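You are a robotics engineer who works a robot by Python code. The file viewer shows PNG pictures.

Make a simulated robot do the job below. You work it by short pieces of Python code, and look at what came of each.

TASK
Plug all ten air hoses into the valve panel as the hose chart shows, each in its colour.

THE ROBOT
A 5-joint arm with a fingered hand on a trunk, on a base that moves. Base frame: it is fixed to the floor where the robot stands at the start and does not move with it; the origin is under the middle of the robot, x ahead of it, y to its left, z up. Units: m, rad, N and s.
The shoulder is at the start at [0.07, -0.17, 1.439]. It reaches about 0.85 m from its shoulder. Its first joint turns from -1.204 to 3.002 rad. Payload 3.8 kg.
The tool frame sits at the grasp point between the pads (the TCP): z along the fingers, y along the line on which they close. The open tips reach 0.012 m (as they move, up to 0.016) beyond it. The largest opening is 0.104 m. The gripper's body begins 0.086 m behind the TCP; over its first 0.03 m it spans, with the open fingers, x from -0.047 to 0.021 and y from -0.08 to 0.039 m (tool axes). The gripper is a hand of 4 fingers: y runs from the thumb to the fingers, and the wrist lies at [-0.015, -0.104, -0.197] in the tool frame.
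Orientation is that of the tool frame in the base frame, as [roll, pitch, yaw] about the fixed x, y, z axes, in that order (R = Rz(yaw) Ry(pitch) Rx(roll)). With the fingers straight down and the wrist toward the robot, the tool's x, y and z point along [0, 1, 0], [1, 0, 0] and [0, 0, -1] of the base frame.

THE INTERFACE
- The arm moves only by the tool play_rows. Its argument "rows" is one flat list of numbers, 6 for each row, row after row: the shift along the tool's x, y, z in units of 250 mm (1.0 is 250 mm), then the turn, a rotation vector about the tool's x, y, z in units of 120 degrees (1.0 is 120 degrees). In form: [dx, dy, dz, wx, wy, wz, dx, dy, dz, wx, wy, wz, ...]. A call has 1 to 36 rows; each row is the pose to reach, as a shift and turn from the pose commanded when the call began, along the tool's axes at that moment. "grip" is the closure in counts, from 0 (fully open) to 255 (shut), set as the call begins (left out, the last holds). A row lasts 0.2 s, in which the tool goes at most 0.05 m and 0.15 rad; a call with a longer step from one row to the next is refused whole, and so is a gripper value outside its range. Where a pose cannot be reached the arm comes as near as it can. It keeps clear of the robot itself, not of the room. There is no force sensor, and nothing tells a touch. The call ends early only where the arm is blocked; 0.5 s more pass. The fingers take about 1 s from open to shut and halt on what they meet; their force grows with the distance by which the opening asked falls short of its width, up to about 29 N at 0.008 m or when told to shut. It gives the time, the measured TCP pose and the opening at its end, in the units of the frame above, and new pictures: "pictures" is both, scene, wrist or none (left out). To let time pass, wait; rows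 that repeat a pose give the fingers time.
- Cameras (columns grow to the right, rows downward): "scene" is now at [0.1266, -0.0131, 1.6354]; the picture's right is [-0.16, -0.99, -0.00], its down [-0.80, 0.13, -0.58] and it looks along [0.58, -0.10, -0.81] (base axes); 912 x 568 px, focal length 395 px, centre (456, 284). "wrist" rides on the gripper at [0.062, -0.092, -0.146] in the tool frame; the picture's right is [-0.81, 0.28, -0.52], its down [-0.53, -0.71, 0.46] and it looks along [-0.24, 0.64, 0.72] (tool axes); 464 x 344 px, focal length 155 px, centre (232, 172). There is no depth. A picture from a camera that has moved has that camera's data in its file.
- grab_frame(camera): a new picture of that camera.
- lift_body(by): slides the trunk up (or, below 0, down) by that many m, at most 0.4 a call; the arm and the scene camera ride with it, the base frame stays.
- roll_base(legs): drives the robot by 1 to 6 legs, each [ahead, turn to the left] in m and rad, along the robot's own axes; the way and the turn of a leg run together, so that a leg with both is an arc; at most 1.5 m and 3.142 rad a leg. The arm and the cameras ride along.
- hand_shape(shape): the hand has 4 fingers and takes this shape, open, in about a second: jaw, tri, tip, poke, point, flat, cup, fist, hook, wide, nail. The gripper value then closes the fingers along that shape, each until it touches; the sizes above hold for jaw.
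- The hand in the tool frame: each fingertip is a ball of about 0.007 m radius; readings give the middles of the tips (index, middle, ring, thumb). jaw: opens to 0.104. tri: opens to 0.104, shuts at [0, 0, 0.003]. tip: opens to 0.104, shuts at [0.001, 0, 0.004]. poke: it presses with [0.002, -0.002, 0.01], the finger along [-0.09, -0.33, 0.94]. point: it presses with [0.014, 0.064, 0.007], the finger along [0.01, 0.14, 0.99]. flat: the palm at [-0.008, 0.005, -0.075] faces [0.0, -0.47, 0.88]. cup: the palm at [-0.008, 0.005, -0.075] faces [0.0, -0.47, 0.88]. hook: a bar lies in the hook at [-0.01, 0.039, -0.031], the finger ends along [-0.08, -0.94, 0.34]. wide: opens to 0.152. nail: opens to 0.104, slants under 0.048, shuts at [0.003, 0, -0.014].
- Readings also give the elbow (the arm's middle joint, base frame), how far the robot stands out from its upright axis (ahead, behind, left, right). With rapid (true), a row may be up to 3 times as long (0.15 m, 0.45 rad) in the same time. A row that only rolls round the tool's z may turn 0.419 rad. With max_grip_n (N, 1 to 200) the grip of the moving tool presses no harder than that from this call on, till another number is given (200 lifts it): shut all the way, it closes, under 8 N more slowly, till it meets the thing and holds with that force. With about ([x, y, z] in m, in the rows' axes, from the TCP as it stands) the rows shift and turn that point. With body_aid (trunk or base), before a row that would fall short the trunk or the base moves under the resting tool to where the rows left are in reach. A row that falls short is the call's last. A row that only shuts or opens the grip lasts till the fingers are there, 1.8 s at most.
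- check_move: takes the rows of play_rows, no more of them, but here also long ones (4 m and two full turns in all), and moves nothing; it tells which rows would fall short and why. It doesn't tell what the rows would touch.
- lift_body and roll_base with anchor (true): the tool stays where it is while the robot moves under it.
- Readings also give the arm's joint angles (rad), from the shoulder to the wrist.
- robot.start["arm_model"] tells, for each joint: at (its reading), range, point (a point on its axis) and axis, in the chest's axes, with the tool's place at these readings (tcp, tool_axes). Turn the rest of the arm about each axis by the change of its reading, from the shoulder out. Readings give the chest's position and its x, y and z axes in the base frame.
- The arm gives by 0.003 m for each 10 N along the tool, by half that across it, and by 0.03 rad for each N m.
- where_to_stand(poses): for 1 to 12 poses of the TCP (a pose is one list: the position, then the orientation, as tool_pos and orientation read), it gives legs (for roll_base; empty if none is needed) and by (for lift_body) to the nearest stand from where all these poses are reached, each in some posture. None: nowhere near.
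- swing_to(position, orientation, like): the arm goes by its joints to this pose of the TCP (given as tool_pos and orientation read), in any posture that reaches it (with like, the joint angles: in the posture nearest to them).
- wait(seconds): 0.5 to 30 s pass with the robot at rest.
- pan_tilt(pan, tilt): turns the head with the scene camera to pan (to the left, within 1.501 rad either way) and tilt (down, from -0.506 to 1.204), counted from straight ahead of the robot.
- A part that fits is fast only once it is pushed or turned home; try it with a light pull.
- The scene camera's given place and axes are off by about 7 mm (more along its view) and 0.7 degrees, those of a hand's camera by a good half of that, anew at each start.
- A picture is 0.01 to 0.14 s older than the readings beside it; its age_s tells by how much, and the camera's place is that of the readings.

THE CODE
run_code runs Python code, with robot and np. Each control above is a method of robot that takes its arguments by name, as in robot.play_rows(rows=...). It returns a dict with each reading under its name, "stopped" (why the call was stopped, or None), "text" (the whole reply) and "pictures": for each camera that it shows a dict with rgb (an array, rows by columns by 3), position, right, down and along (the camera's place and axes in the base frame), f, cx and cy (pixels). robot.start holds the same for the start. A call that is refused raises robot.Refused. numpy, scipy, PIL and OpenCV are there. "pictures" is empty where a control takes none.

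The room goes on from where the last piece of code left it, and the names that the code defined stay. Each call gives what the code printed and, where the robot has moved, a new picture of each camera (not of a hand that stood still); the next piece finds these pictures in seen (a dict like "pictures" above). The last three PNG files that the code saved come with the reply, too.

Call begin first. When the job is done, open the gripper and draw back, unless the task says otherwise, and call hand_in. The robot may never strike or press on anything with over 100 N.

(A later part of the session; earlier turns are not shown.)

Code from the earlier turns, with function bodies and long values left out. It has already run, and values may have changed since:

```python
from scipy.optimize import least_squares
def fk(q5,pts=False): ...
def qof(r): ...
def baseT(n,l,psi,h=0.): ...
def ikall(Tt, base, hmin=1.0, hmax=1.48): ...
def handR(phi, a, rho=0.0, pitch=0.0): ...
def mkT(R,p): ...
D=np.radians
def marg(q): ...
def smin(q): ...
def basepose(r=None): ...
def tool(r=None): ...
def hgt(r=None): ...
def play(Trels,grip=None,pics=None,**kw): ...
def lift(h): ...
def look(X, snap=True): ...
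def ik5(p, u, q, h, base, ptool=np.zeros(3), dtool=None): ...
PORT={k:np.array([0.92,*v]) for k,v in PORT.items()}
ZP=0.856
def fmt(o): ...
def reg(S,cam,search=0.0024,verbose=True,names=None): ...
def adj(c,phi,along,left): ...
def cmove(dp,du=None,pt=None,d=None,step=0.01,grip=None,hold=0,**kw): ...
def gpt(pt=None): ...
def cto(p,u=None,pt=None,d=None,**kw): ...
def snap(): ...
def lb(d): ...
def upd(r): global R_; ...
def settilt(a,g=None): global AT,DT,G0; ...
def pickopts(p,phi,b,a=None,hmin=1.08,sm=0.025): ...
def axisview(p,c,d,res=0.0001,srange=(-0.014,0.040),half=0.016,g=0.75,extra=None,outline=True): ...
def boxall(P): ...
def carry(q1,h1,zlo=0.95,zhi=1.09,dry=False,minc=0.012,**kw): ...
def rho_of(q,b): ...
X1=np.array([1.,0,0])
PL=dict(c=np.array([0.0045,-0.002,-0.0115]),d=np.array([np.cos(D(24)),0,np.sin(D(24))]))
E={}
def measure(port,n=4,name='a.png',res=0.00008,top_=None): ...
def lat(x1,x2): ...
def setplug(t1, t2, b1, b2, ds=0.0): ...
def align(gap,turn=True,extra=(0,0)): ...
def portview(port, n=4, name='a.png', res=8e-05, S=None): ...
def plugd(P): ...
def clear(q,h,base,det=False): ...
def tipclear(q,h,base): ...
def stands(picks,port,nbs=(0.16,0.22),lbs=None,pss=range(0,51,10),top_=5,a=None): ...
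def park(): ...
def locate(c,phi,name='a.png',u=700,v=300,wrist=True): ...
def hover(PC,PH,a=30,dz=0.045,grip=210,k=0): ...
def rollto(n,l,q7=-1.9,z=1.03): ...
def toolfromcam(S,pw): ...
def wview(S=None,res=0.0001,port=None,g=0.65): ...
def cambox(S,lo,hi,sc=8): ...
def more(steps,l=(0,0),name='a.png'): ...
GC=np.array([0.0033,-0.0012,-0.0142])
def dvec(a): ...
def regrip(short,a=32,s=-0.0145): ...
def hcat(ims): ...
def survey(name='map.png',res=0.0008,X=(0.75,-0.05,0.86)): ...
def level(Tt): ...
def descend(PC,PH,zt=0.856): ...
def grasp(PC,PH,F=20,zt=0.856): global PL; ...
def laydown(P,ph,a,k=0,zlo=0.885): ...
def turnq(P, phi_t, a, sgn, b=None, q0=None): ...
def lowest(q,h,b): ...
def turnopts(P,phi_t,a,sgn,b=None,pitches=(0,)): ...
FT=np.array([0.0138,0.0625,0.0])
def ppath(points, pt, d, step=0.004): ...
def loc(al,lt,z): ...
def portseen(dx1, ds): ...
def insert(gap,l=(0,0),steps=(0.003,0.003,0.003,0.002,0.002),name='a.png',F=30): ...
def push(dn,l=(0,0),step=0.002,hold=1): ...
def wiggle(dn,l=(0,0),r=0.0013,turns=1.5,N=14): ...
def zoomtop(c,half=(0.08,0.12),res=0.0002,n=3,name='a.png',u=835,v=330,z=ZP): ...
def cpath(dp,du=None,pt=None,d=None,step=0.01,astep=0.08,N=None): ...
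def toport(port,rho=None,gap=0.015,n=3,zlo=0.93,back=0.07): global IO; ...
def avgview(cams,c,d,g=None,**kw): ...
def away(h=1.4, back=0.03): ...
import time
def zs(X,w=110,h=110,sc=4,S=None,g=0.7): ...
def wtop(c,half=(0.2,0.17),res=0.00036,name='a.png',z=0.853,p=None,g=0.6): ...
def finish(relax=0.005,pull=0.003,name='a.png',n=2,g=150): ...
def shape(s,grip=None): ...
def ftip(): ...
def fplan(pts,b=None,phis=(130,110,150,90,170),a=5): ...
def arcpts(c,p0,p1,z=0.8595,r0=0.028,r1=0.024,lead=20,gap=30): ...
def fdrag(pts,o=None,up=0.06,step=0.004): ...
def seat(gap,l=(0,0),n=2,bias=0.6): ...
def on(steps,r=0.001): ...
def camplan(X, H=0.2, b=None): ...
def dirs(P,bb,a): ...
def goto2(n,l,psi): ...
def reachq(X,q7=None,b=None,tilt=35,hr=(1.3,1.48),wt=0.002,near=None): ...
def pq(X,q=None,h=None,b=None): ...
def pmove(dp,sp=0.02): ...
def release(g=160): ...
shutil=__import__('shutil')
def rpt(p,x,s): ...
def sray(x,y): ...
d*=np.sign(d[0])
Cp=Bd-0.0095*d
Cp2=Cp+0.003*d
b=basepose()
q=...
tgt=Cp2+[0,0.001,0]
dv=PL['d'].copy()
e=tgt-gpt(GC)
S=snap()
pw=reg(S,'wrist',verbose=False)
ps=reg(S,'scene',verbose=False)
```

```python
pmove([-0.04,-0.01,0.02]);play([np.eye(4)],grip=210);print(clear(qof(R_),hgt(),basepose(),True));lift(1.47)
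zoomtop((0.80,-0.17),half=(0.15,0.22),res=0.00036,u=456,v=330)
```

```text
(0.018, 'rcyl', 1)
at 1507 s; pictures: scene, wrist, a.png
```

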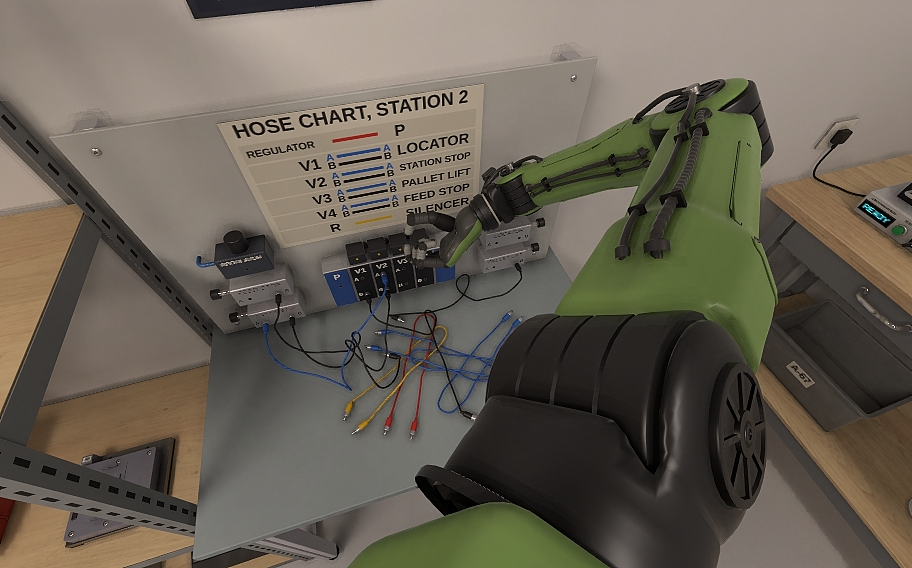

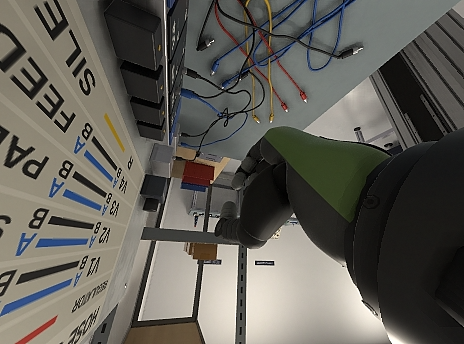

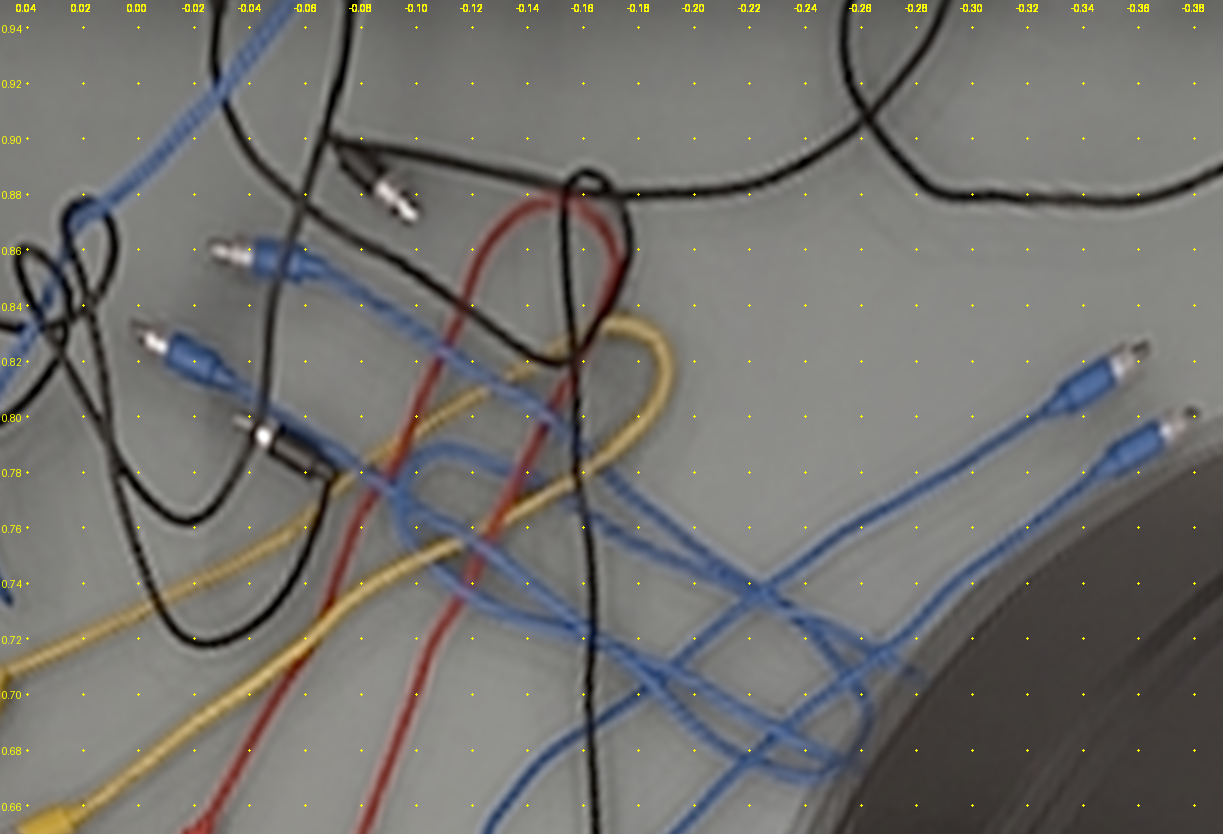

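```python
def line(W,z=0.8585,st=0.03):
    out=[np.array([*W[0],z])]
    for a,b_ in zip(W,W[1:]):
        a=np.array(a);b_=np.array(b_);N=max(1,int(np.ceil(np.linalg.norm(b_-a)/st)))
        out+=[np.array([*(a+(b_-a)*i/N),z]) for i in range(1,N+1)]
    return out
pts=line([(0.897,-0.215),(0.855,-0.27),(0.852,-0.42),(0.76,-0.51),(0.60,-0.52)])
for bb in [basepose()]+[(0.22,l_,D(ps)) for l_ in(-0.1,-0.2,-0.3,-0.4) for ps in (15,25,35)]:
    o=fplan(pts,bb,phis=(100,115,130));print(np.round(bb[:2],2),round(np.degrees(bb[2])),fmt(o) if o else None)
```

```text
[ 0.22 -0.08] 39 None
[ 0.22 -0.1 ] 15 None
[ 0.22 -0.1 ] 25 None
[ 0.22 -0.1 ] 35 None
[ 0.22 -0.2 ] 15 None
[ 0.22 -0.2 ] 25 None
[ 0.22 -0.2 ] 35 None
[ 0.22 -0.3 ] 15 None
[ 0.22 -0.3 ] 25 sc=0.208 phi=100 q=[ 0.28  0.09  1.34 -0.98  0.3 ] h=1.384 s=0.006 c=0.041 m=0.084 dq=1.348
[ 0.22 -0.3 ] 35 None
[ 0.22 -0.4 ] 15 None
[ 0.22 -0.4 ] 25 None
[ 0.22 -0.4 ] 35 None
at 1507 s; pictures: none, as the robot has not moved
```

```python
PS=np.array([[0.0138,0.0625,0,0.007],[0.012,0.059,-0.025,0.008],[0.01,0.053,-0.05,0.009],[0.008,0.042,-0.08,0.012],[0.018,0.032,-0.027,0.009],[0.015,0.0,-0.04,0.012],[-0.009,0.016,-0.031,0.008],[-0.009,0.03,-0.031,0.008],[-0.025,0.015,-0.037,0.008],[-0.026,0.028,-0.036,0.008]])
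def pclear(q,h,b):
    T=baseT(*b,h)@fk(q);P=PS[1:,:3]@T[:3,:3].T+T[:3,3];return min(float((np.vstack([boxall(P),plugd(P)])-PS[1:,3]).min()),clear(q,h,b))
def softpath(pts,q,h,b,pt=FT,zd=np.array([0,0,-1.])):
    Q=[];B=baseT(*b,h)
    for p in pts:
        q0=q.copy()
        def f(x):
            T=B@fk(x);return np.r_[(T[:3,:3]@pt+T[:3,3]-p)*300,0.7*(T[:3,2]-zd),0.8*(x-q0),20*max(0,0.1-marg(x)),15*max(0,0.05-smin(x)),100*max(0,0.012-pclear(x,h,b))]
        s=least_squares(f,q0);q=s.x
        if np.linalg.norm(s.fun[:3])>0.2: return None
        Q.append(q)
    return Q
def fplan2(pts,b=None,phis=(90,110,130,150),dhs=(0,0.04,-0.04)):
    b=b or basepose();best=None
    for phi in phis:
        R=handR(D(phi),D(5))
        for q,h in ikall(mkT(R,pts[0]-R@FT),b,1.05,1.44):
            if marg(q)<0.05 or q[4]<0.5: continue
            for dh in dhs:
                hh=h+dh
                if not 1.08<hh<1.42: continue
                Q=softpath([pts[0]]*3+list(pts),q,hh,b)
                if Q is None: continue
                Q=Q[3:];tz=max(np.degrees(np.arccos(-(baseT(*b,hh)@fk(x))[2,2])) for x in Q);sm=min(map(smin,Q));mm=min(map(marg,Q));c=min(pclear(x,hh,b) for x in Q)
                sc=10*min(sm,0.07)+2*min(mm,0.15)+20*min(c,0.015)-tz/40
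                if c>0.006 and (best is None or sc>best['sc']): best=dict(sc=sc,h=hh,tz=tz,s=sm,m=mm,c=c,q=Q[0],Q=Q)
    return best
ff=lambda o:fmt({k:v for k,v in o.items() if k!='Q'}) if o else None
t0=time.time()
for bb in [basepose(),(0.22,-0.08,D(25)),(0.22,-0.2,D(20)),(0.22,-0.3,D(30))]:
    o=fplan2(pts,bb,phis=(95,125),dhs=(0,0.05));print(np.round(bb[:2],2),round(np.degrees(bb[2])),ff(o),round(time.time()-t0))
```

```text
[ 0.22 -0.08] 39 sc=0.911 h=1.29 tz=10.214 s=0.069 m=0.1 c=0.014 q=[-0.93  1.63  1.48  0.12  1.63] 6
[ 0.22 -0.08] 25 sc=0.756 h=1.23 tz=15.699 s=0.076 m=0.1 c=0.012 q=[-1.02  2.23  1.63 -0.01  2.09] 14
[ 0.22 -0.2 ] 20 None 14
[ 0.22 -0.3 ] 30 None 14
at 1507 s; pictures: none, as the robot has not moved
```

```python
def fstart(o,p0):
    assert R_['shape']=='point'
    assert carry(o['q'],min(1.48,o['h']+0.09),zlo=0.935,zhi=1.2)
    lb(p0[2]+0.02-ftip()[2]);e=p0-ftip();print('above',ftip())
    if np.linalg.norm(e[:2])>0.002:
        Q=softpath([p0+[0,0,0.02]+(baseT(*basepose(),hgt())@fk(qof(R_))@np.r_[FT,1])[:3]-ftip()],qof(R_),hgt(),basepose());play([np.linalg.inv(fk(qof(R_)))@fk(Q[0])])
    lb(p0[2]-ftip()[2]);print('finger at',ftip())
def frun(pts,seg=2,step=0.006):
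    for i in range(0,len(pts),seg):
        b=basepose();q=qof(R_);h=hgt();p0=ftip();off=(baseT(*b,h)@fk(q)@np.r_[FT,1])[:3]-p0;P=[]
        for p in pts[i:i+seg]:
            N=max(1,int(np.ceil(np.linalg.norm(p-p0)/step)));P+=[p0+(p-p0)*k/N+off for k in range(1,N+1)];p0=p
        Q=softpath(P,q,h,b);assert Q is not None
        Ti=np.linalg.inv(fk(q));play([Ti@fk(x) for x in Q]);print(np.round(ftip(),4),end=' ')
    print()
o=fplan2(pts,phis=(95,),dhs=(0,));print(ff(o))
rollto(0.72,-0.2,q7=1.6,z=1.03);shape('point',0);fstart(o,pts[0]);look((0.85,-0.25,0.87));i0=zs((0.85,-0.25,0.87),110,70,3)
frun(pts[1:6]);i1=zs((0.85,-0.25,0.87),110,70,3);hcat([i0,i1]).save('a.png')
```

```text
sc=-0.215 h=1.294 tz=23.992 s=0.002 m=0.097 c=0.009 q=[-1.04  1.76  1.8  -0.55  2.22]
via [-1.05  1.6   2.1  -0.5   0.  ] h 1.46 [ 0.7205 -0.1874  1.03  ] tilt 30
above [ 0.8992 -0.2155  0.8777]
finger at [ 0.8967 -0.2141  0.8589]
[ 0.8695 -0.2527  0.8583] [ 0.8536 -0.2944  0.8582] [ 0.8543 -0.3202  0.8574]
at 1533 s; pictures: scene, wrist, a.png
```

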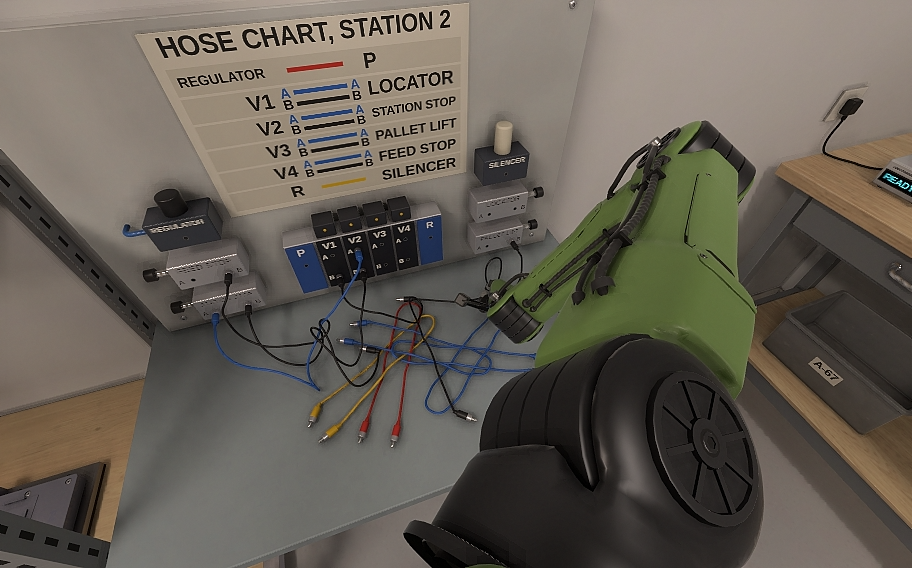

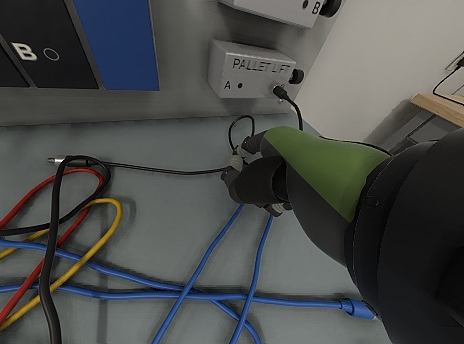

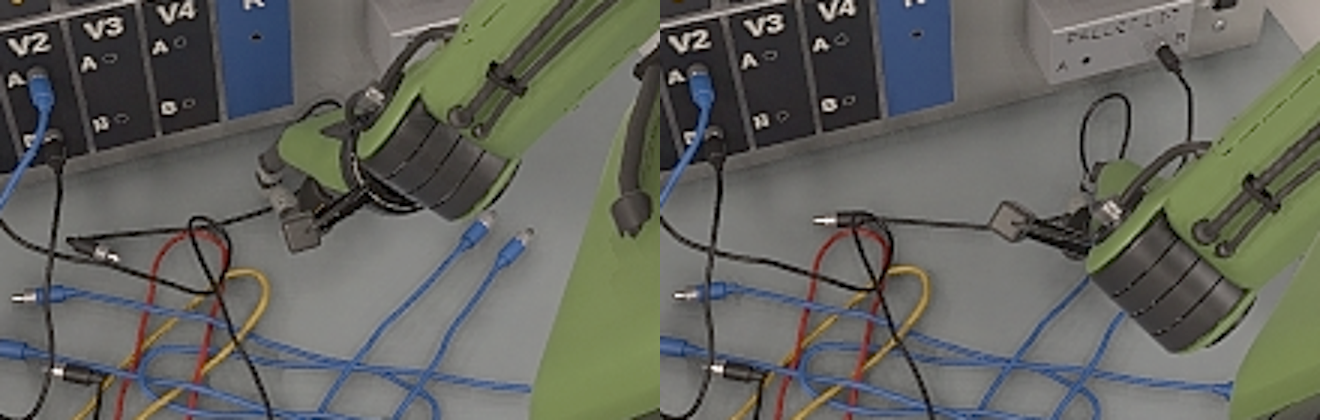

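```python
b=basepose();Q=softpath(pts[6:],qof(R_),hgt(),b)
for p,x in zip(pts[6:],Q): print(np.round(p[:2],3),np.round(x,2),'tilt %.0f'%np.degrees(np.arccos(-(baseT(*b,hgt())@fk(x))[2,2])),'s %.3f c %.3f'%(smin(x),pclear(x,hgt(),b)))
```

```text
[ 0.853 -0.345] [-1.05  1.51  1.94 -1.03  2.9 ] tilt 21 s 0.003 c 0.017
[ 0.853 -0.37 ] [-0.79  1.2   1.9  -1.2   2.66] tilt 25 s 0.032 c 0.013
[ 0.852 -0.395] [-0.75  1.16  1.86 -1.27  2.51] tilt 21 s 0.045 c 0.013
[ 0.852 -0.42 ] [-0.76  1.17  1.82 -1.29  2.42] tilt 20 s 0.048 c 0.013
[ 0.834 -0.438] [-0.83  1.19  1.83 -1.34  2.4 ] tilt 19 s 0.050 c 0.013
[ 0.815 -0.456] [-0.88  1.2   1.84 -1.39  2.41] tilt 20 s 0.052 c 0.013
[ 0.797 -0.474] [-0.93  1.2   1.85 -1.42  2.46] tilt 21 s 0.053 c 0.012
[ 0.778 -0.492] [-1.02  1.23  1.86 -1.42  2.59] tilt 22 s 0.050 c 0.011
[ 0.76 -0.51] [-1.05  1.22  1.86 -1.44  2.66] tilt 23 s 0.052 c 0.010
[ 0.733 -0.512] [-1.05  1.17  1.9  -1.52  2.67] tilt 23 s 0.058 c 0.010
[ 0.707 -0.513] [-1.05  1.13  1.94 -1.59  2.69] tilt 23 s 0.062 c 0.009
[ 0.68  -0.515] [-1.05  1.08  1.98 -1.65  2.71] tilt 23 s 0.066 c 0.009
[ 0.653 -0.517] [-1.05  1.03  2.01 -1.71  2.73] tilt 24 s 0.069 c 0.009
[ 0.627 -0.518] [-1.05  0.98  2.04 -1.77  2.75] tilt 24 s 0.072 c 0.009
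[ 0.6  -0.52] [-1.05  0.93  2.06 -1.82  2.77] tilt 24 s 0.073 c 0.009
at 1533 s; pictures: none, as the robot has not moved
```

```python
lb(0.08);o=fplan2(pts[5:],phis=(115,130,145),dhs=(0,0.04));print(ff(o))
print(carry(o['q'],min(1.48,o['h']+0.1),zlo=0.935,zhi=1.2));print(ftip());wtop((0.84,-0.29),half=(0.13,0.19),res=0.00036)
```

```text
sc=0.98 h=1.327 tz=8.77 s=0.077 m=0.1 c=0.025 q=[-0.94  1.41  1.2   0.45  1.31]
True
[ 0.8541 -0.317   0.9584]
at 1539 s; pictures: scene, wrist, a.png
```

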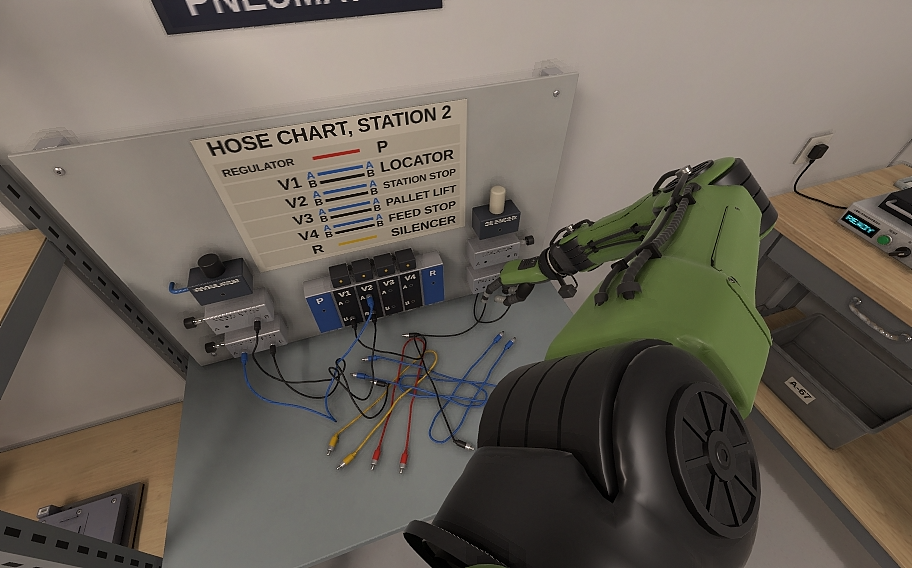

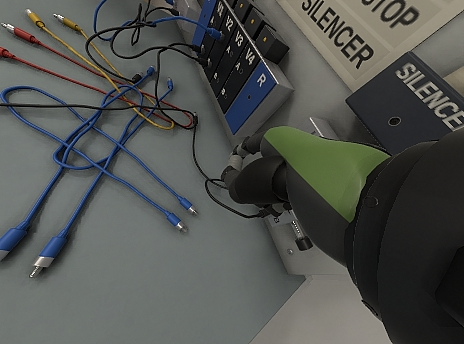

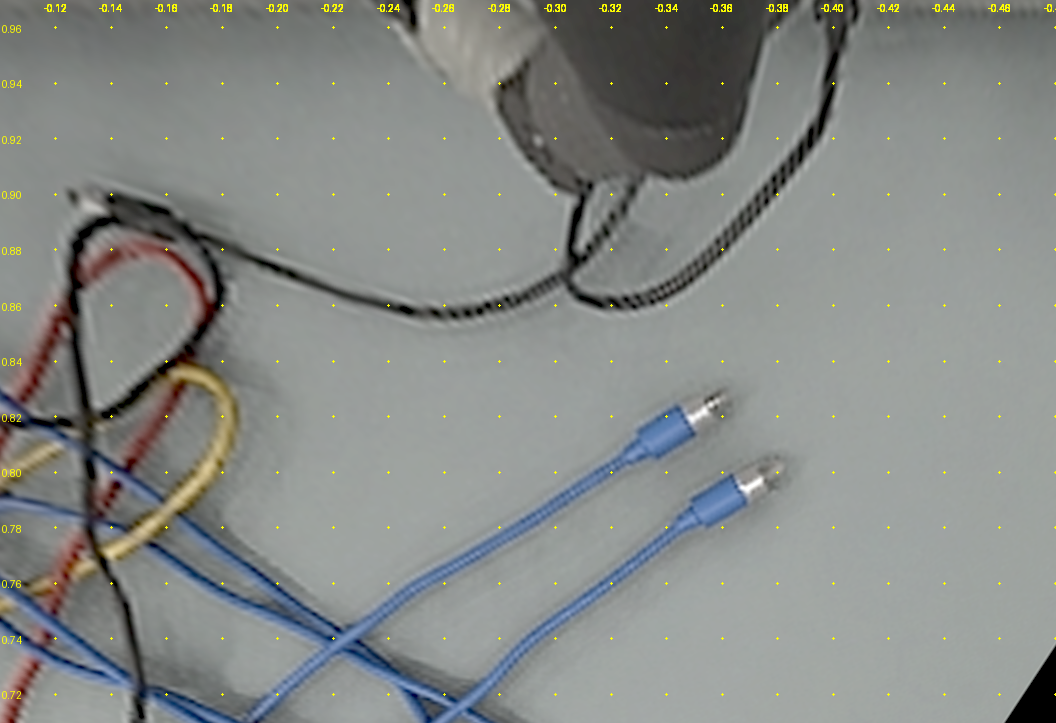

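```python
pts=line([(0.873,-0.262),(0.85,-0.30),(0.85,-0.42),(0.76,-0.51),(0.60,-0.52)]);o=fplan2(pts,phis=(130,145),dhs=(0,0.04));print(ff(o))
fstart(o,pts[0]);frun(pts[1:9]);S=snap();i0=wtop((0.80,-0.35),half=(0.14,0.2),res=0.0005,name=None);i1=zs((0.85,-0.3,0.87),100,70,4,S);hcat([i0,i1]).save('a.png')
```

```text
sc=0.971 h=1.317 tz=9.132 s=0.075 m=0.1 c=0.022 q=[-0.98  1.56  1.39  0.23  1.49]
above [ 0.8732 -0.2632  0.8776]
finger at [ 0.8716 -0.2634  0.8601]
[ 0.8499 -0.301   0.8582] [ 0.8506 -0.3588  0.8561] [ 0.8494 -0.4197  0.8595] [ 0.8146 -0.4558  0.8589]
at 1554 s; pictures: scene, wrist, a.png
```

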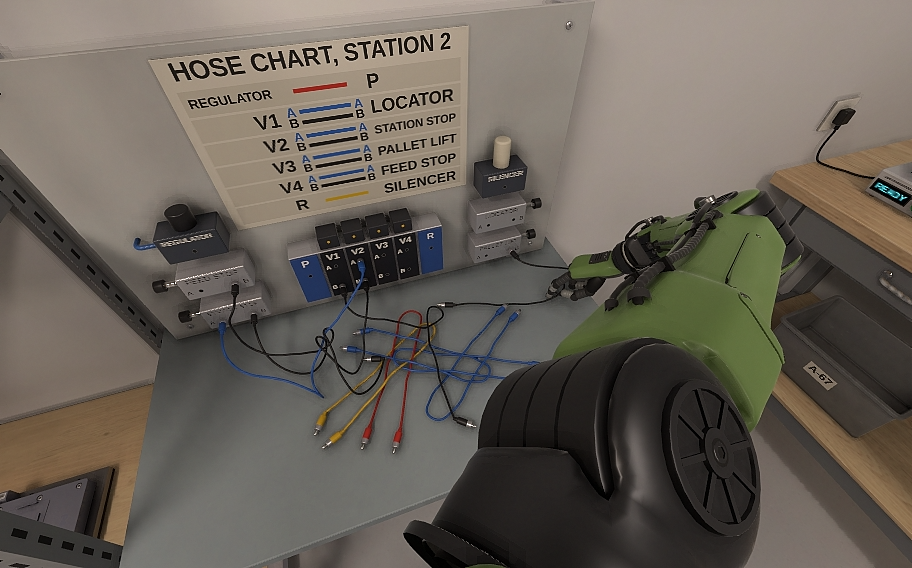

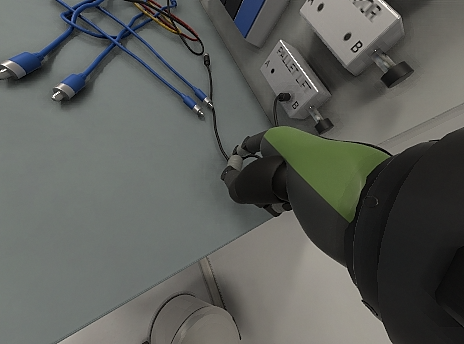

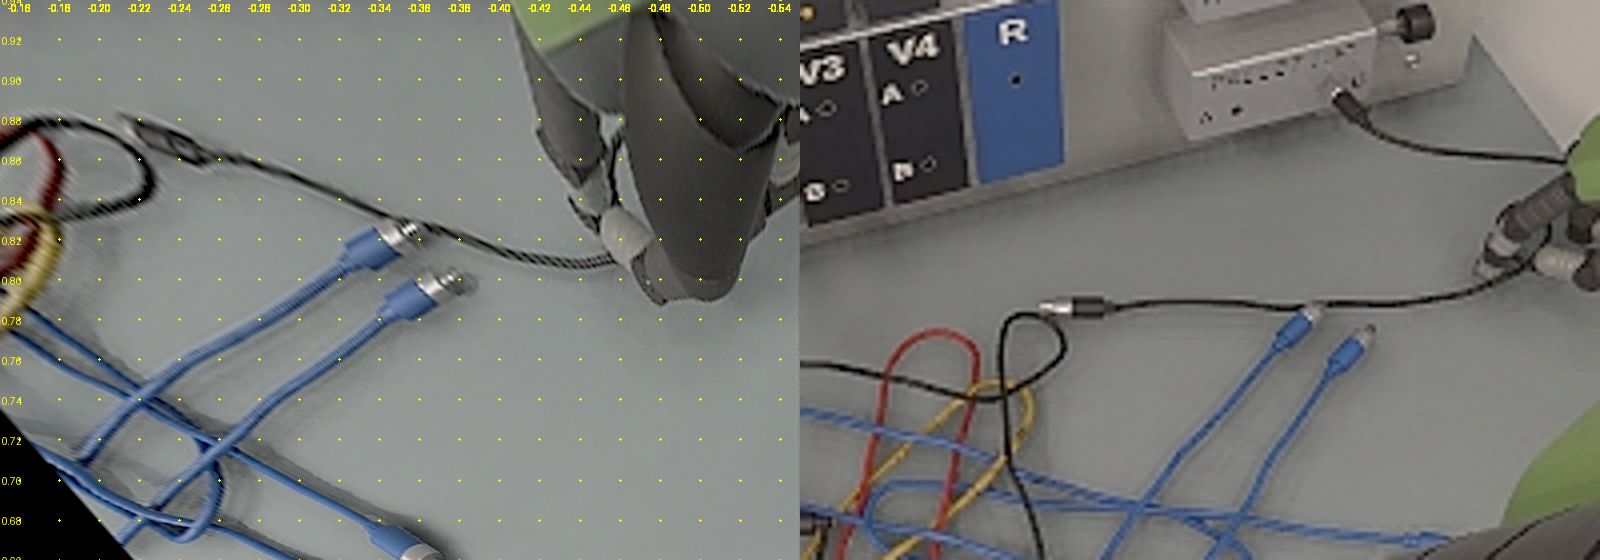

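```python
frun(line([(0.8146,-0.4558),(0.775,-0.515)])[1:]);lb(0.1);print(ftip());wtop((0.82,-0.35),half=(0.12,0.2),res=0.00036,z=ZP)
```

```text
[ 0.7876 -0.4944  0.8578] [ 0.7742 -0.517   0.8573] 
[ 0.7746 -0.5172  0.9582]
at 1562 s; pictures: scene, wrist, a.png
```

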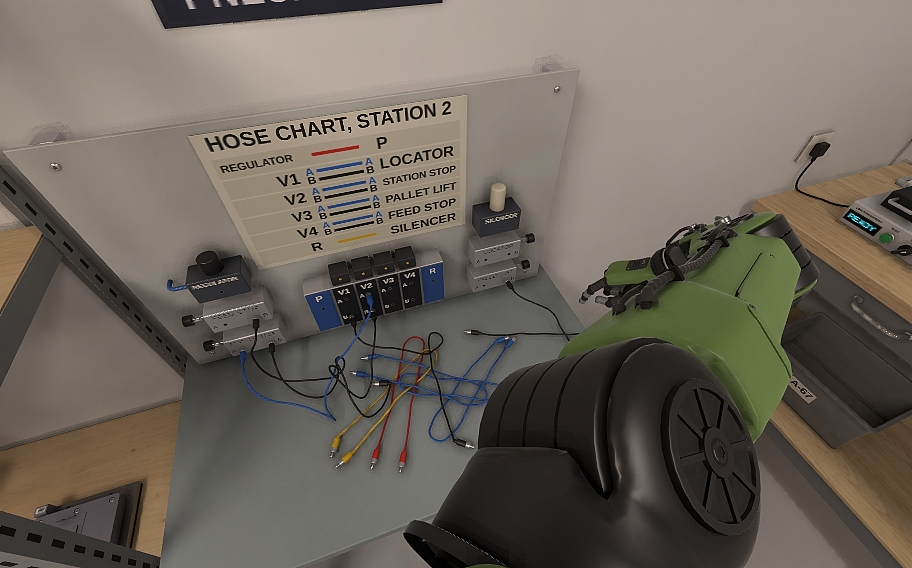

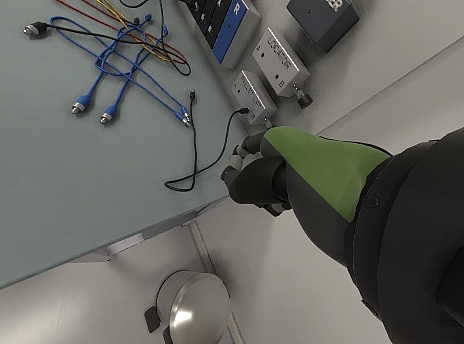

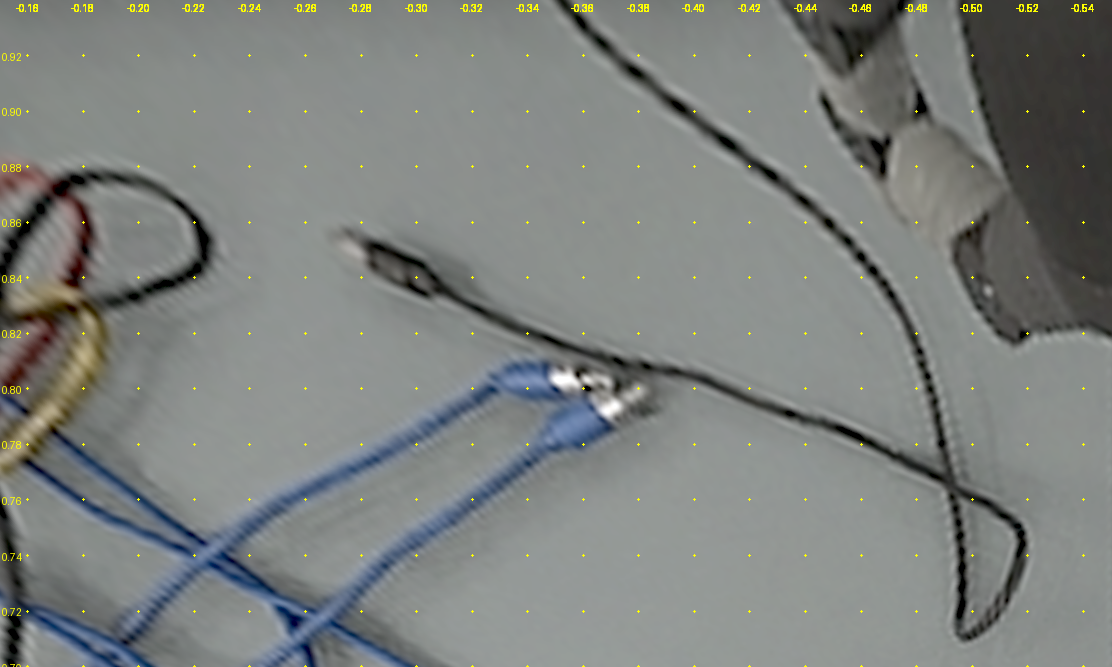

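```python
settilt(30);PC=np.array([0.843,-0.297,ZP]);PH=62
print(dirs(PC,basepose(),30))
res=stands([(PC,PH)],'V3B',nbs=(0.19,0.22),lbs=np.arange(-0.2,0.16,0.05),pss=range(15,51,5))
```

```text
[-20, -10, 0, 10, 20, 30, 70, 80, 90, 100, 110, 120, 130]
8.35 n 0.22 l 0.10 psi 25 | q=[-0.76  1.45  1.32  0.01  2.45] h=1.248 c=0.042 m=0.388 s=0.076 || rho=70 q=[-0.89  1.97  1.38  0.52 -1.85] h=1.226 c=0.021 fc=0.029 vis=10.171 m=0.262 s=0.094
8.35 n 0.22 l 0.15 psi 30 | q=[-0.73  1.31  1.    0.25  2.36] h=1.274 c=0.042 m=0.426 s=0.078 || rho=75 q=[-0.89  1.74  1.15  0.74 -1.97] h=1.247 c=0.021 fc=0.032 vis=8.014 m=0.263 s=0.091
8.32 n 0.22 l 0.15 psi 25 | q=[-0.76  1.45  1.14  0.19  2.45] h=1.238 c=0.042 m=0.389 s=0.084 || rho=75 q=[-0.85  1.87  1.21  0.75 -1.9 ] h=1.206 c=0.021 fc=0.032 vis=9.798 m=0.301 s=0.086
8.32 n 0.22 l 0.10 psi 20 | q=[-0.79  1.62  1.42 -0.03  2.57] h=1.206 c=0.042 m=0.362 s=0.084 || rho=70 q=[-0.82  2.12  1.41  0.57 -1.76] h=1.172 c=0.021 fc=0.029 vis=10.021 m=0.327 s=0.086
8.30 n 0.22 l 0.10 psi 30 | q=[-0.72  1.29  1.18  0.07  2.35] h=1.289 c=0.042 m=0.431 s=0.067 || rho=75 q=[-0.87  1.79  1.31  0.59 -1.92] h=1.25 c=0.021 fc=0.032 vis=8.726 m=0.278 s=0.096
at 1562 s; pictures: none, as the robot has not moved
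```

```python
lift(1.48);shape('nail',210);print(park());print(goto2(0.218,0.10,25))
oo=pickopts(PC,D(PH),basepose());print([fmt(o) for o in oo])
o=oo[0];print(carry(o['q'],o['h']+0.13,zlo=0.96,zhi=1.25));locate(PC,PH,'a.png',u=600,v=330)
```

```text
True
t=1587 base n 0.223 l 0.104 psi 21.9 h 1.420 q [-0.698  1.3    2.1   -0.295  1.401] tcp [ 0.7146 -0.0387  1.037 ] w 0.0193 out [0.451, 0.272, 0.309, 0.571]
t=1588 base n 0.225 l 0.106 psi 25.1 h 1.420 q [-0.698  1.3    2.1   -0.295  1.401] tcp [ 0.7236 -0.0094  1.0373] w 0.0193 out [0.452, 0.272, 0.309, 0.571]
True
['q=[-0.76  1.43  1.3   0.03  2.43] h=1.254 c=0.042 m=0.394 s=0.076']
True
at 1593 s; pictures: scene, wrist, a.png
```

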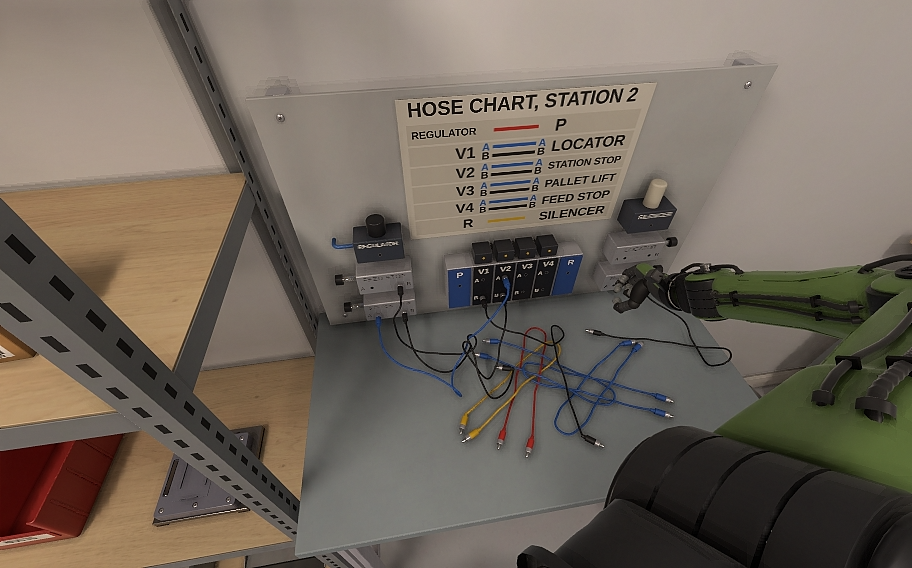

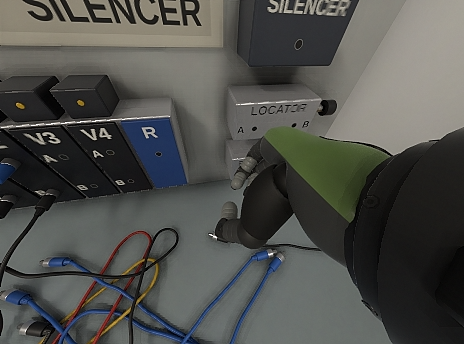

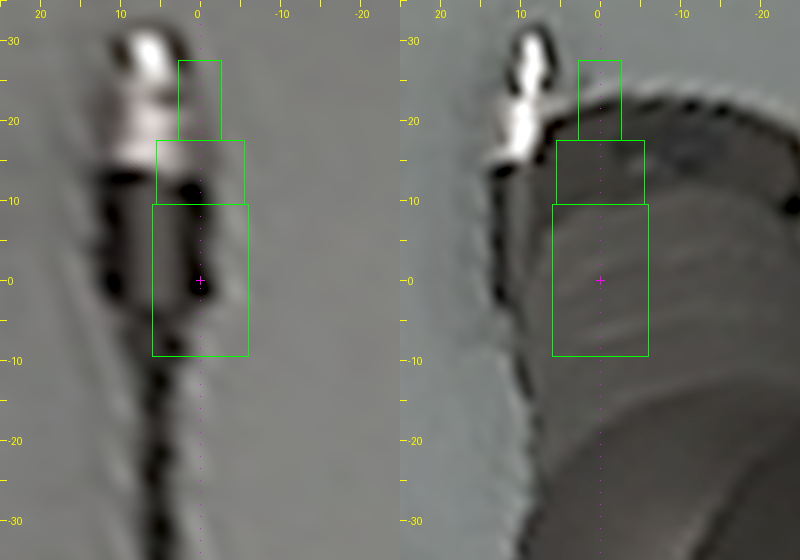

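```python
PC=adj(PC,PH,5,7.0);PH=63;hover(PC,PH);ok=grasp(PC,PH,zt=0.8555);print(ok);shutil.copy('a.png','b.png')
if ok and 0.005<R_['width']<0.0076:
    rollto(0.74,-0.2,q7=-1.85,z=1.05);toport('V3B',rho=72)
```

```text
q=[-0.76  1.43  1.32  0.02  2.42] h=1.256 c=0.044 m=0.395 s=0.076
G [ 0.8383 -0.2886  0.8566] phi 63.2 pitch 0.1 ytilt 0.2 h 1.256 w 0.0197 tips [ 0.0033  0.0158 -0.0137  0.003  -0.0175 -0.016 ] tipz [0.8563 0.858 ]
G [ 0.8396 -0.2892  0.8583] phi 63.2 pitch 0.0 ytilt 0.4 h 1.255 w 0.0109 tips [ 0.0028  0.0099 -0.0143  0.003  -0.0122 -0.0151] tipz [0.8582 0.8589]
G [ 0.8394 -0.2888  0.8866] phi 63.3 pitch 0.1 ytilt -0.1 h 1.286 w 0.0057 tips [ 0.0045  0.0084 -0.0128  0.003  -0.0122 -0.0151] tipz [0.886  0.8873]
True
via [-1.05  1.6   1.7  -0.1   0.  ] h 1.47 [ 0.739  -0.2039  1.0198] tilt 30
rho=70 q=[-0.9   1.95  1.38  0.52 -1.86] h=1.232 c=0.021 fc=0.029 vis=9.946 m=0.255 s=0.094
NOTE: ["out of reach, approached as far as the arm can: row 2 (row 2: the arm can't take that pose from this posture; short by 0.018 m and 0.052 rad)"]
jmove off: at [-0.995  1.614  1.635  0.066 -1.866] wanted [-0.7413  1.6337  1.4235  0.7015 -1.9738] dh 0.000
rho 79
tip gap 15.6 mm; port at x1 -0.7 x2 0.4; dir [ 1.      0.0029 -0.0017] e [-0.6707 -0.7417] [-0.8564  0.5164] reg shift [-0.8  0.9 -0. ] w 0.0051
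at 1627 s; pictures: scene, wrist, b.png, a.png
```

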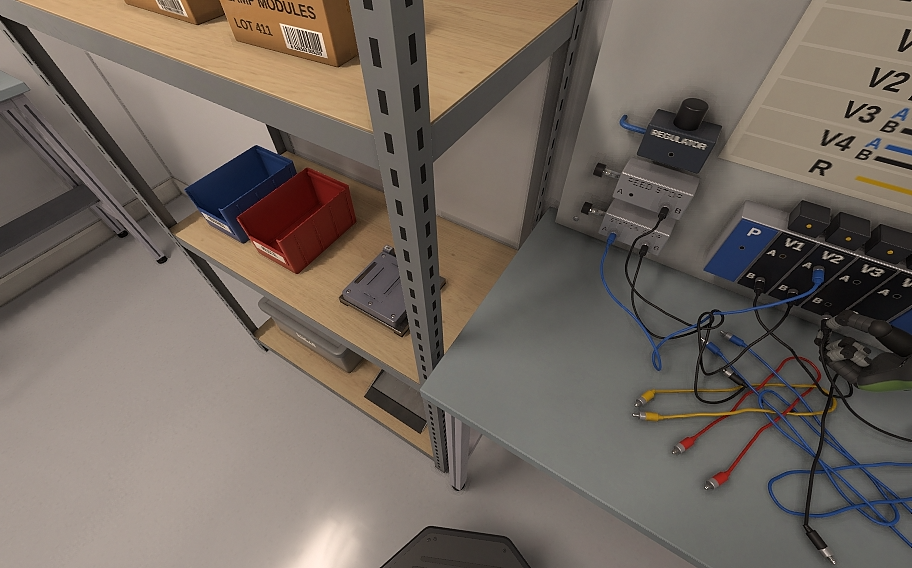

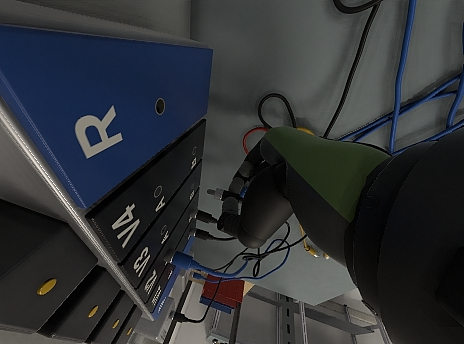

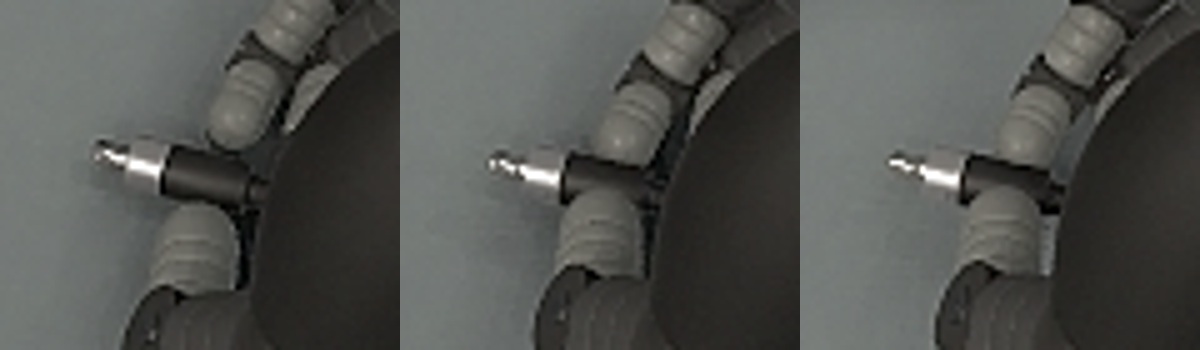

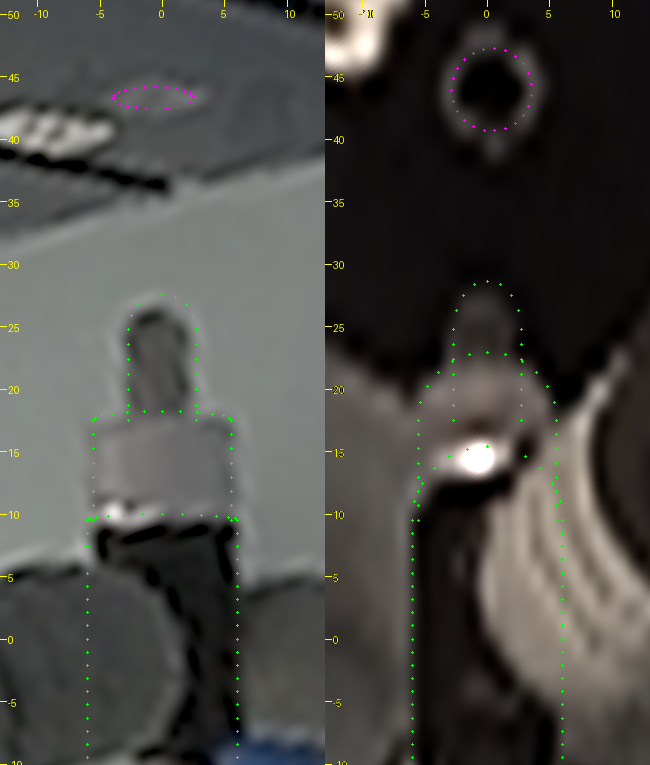

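```python
def seat(gap,l=(0,0),n=2,bias=0.6):
    push(gap+0.0005,l);ims=[]
    for k in range(n):
        wiggle(0.003 if k else 0.0035,(0,bias if k else 0),r=0.001 if k else 0.0007);ims.append(wview(res=0.000125))
        if R_['width']<0.0028: print('pinch is getting shallow');break
    port=E['port'];print(clear(qof(R_),hgt(),basepose(),True),'rho %.0f'%rho_of(qof(R_),basepose()))
    hcat(ims+[portview(port,3,None,res=0.0001)]).save('a.png')
setplug(-0.3,-0.3,0.2,-0.3,-0.7);portseen(0.3,0);align(0.003);print('rho %.0f'%rho_of(qof(R_),basepose()),clear(qof(R_),hgt(),basepose(),True));im=measure('V3B',3,None);hcat([im,zs(gpt()+[-0.02,-0.01,-0.02],37,37,8,g=0.6)]).save('a.png')
```

```text
plug in hand [ 0.0029 -0.002  -0.0111] a 24.5 b -1.4
move [13.3 -0.4  0.5]
rho 75 (0.0352, 'valve', 7)
tip gap 1.5 mm; port at x1 -0.3 x2 -1.8; dir [ 1.     -0.0041 -0.0027] e [-0.7195 -0.6945] [-0.8574  0.5146] reg shift [-0.8 -0.1 -0.2] w 0.0051
at 1632 s; pictures: scene, wrist, a.png
```

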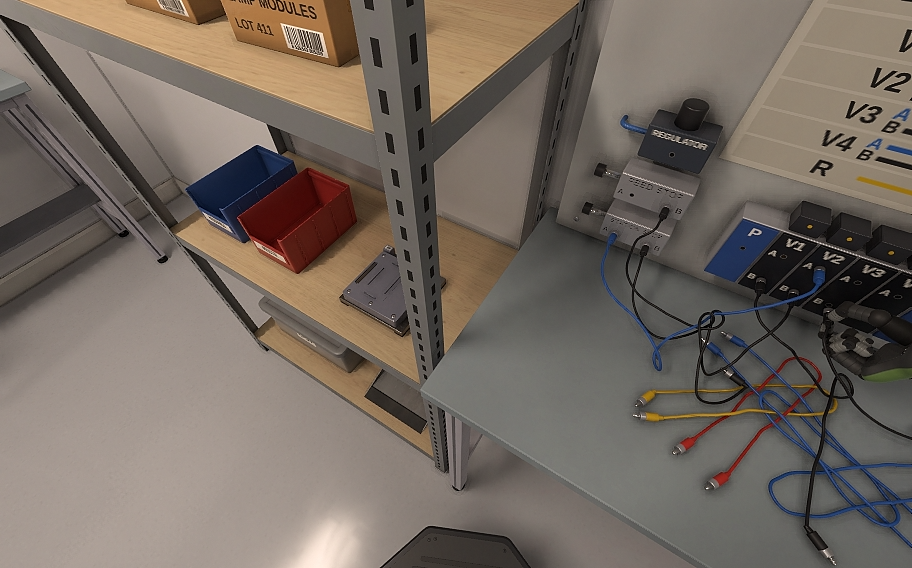

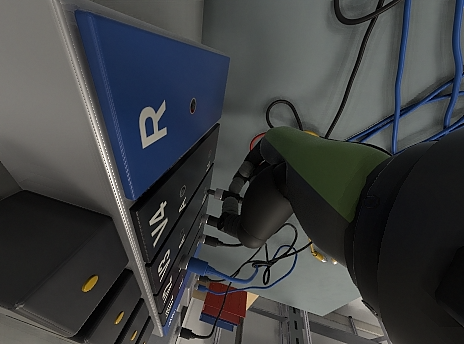

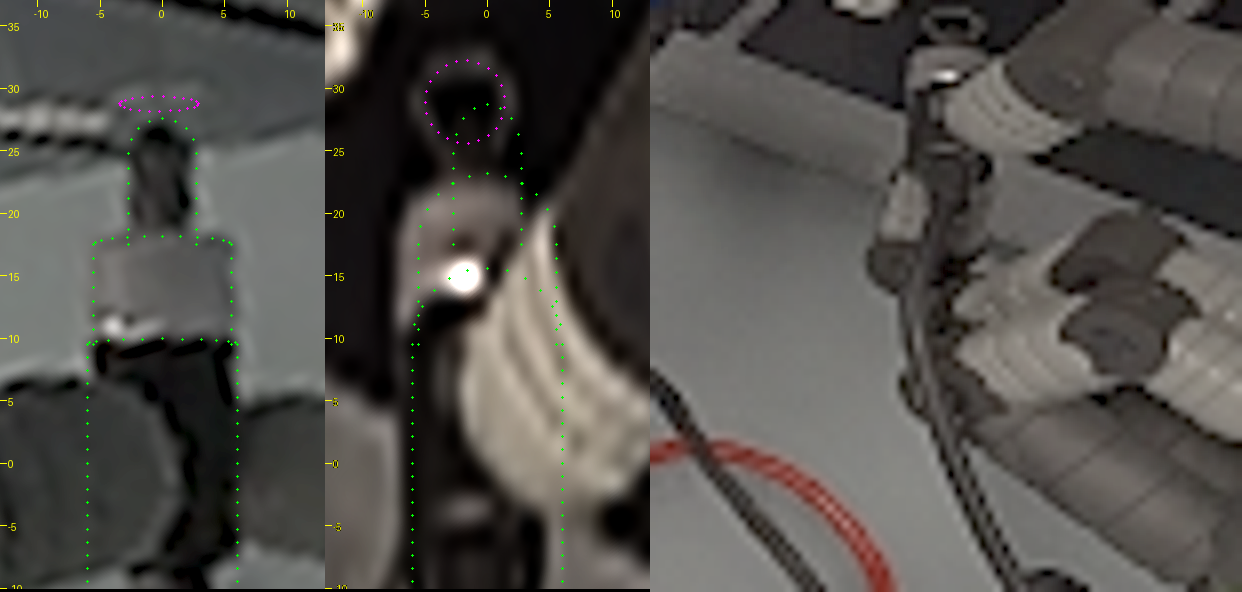

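```python
seat(0.0015,(0,0),3,bias=0.5)
```

```text
push 2.0 -> tip [-0.2 -1.8  0.3] w 0.0051
wiggle 3.5 -> tip [ 1.4 -1.1 -0.2] w 0.0049
wiggle 3.0 -> tip [ 5.3 -1.8  0.6] w 0.004
wiggle 3.0 -> tip [ 6.8 -0.1  0.3] w 0.0031
(0.0263, 'valve', 7) rho 72
at 1646 s; pictures: scene, wrist, a.png
```

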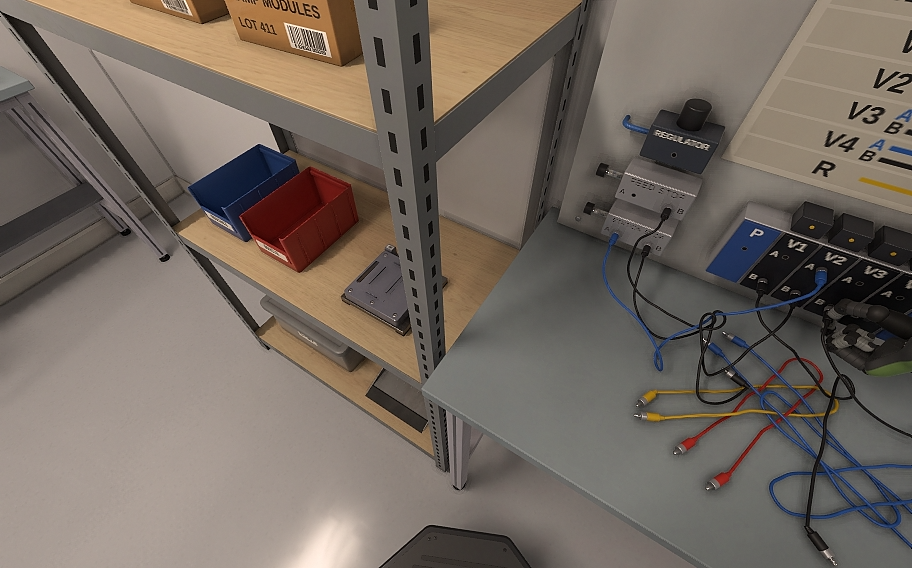

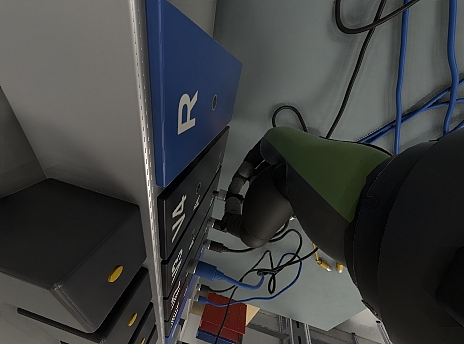

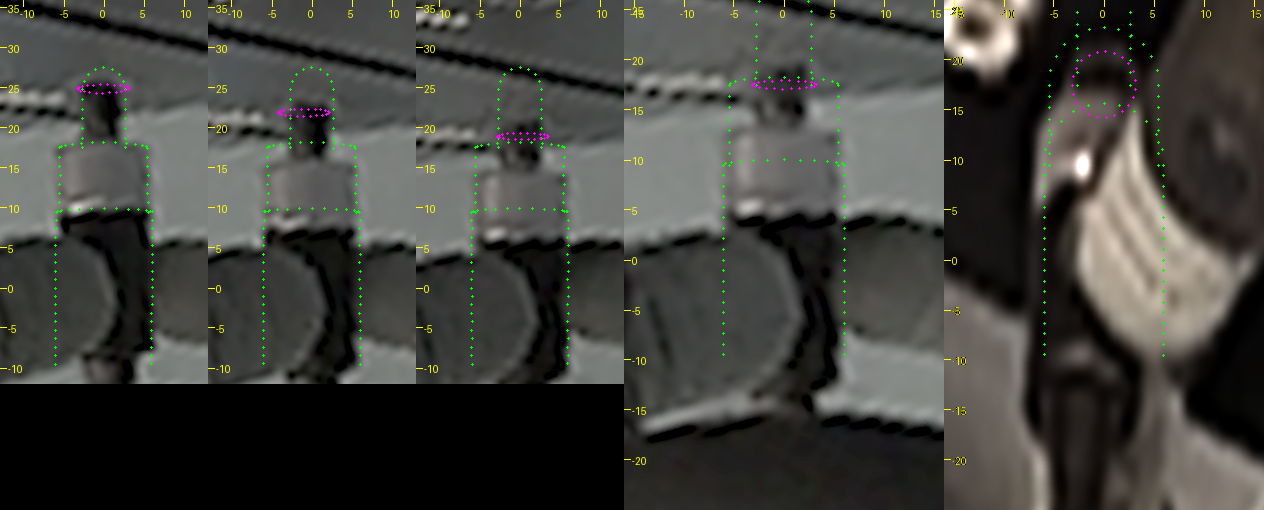

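```python
def regrip2(short,off=(0,0),a=26,s=-0.0135,F=14,relax=0.003):
    port=E['port'];push(-relax);play([np.eye(4)],grip=205);L=lat(*off)
    S=snap();Tw=toolfromcam(S,reg(S,'wrist',verbose=False));sh=np.clip(Tw[:3,3]-S['T'][:3,3],-0.001,0.001)*0.5
    tgt=PORT[port]+[-0.0175-short+s,0,0]+L-sh
    cto(tgt,X1,GC,dvec(a),step=0.003);e=tgt-gpt(GC)
    if np.linalg.norm(e)>0.0015: cmove(0.6*e,None,GC,dvec(a))
    PL['c']=GC-s*dvec(a);PL['d']=dvec(a)
    print('regrip off',np.round((gpt(GC)-tgt)*1e3,1),'rho %.0f'%rho_of(qof(R_),basepose()),clear(qof(R_),hgt(),basepose(),True))
    i0=portview(port,2,None,res=0.000125)
    play([np.eye(4)],grip=255,max_grip_n=4);play([np.eye(4)]*2,grip=255,max_grip_n=F);print('w',R_['width'])
    hcat([i0,portview(port,2,None,res=0.000125)]).save('a.png')
regrip2(0.0055,(0.3,-2.7))
```

```text
push -3.0 -> tip [ 6.2 -0.4  1.1] w 0.003
regrip off [-1.  -1.3  0.2] rho 77 (0.0431, 'valve', 0)
w 0.0029
at 1657 s; pictures: scene, wrist, a.png
```

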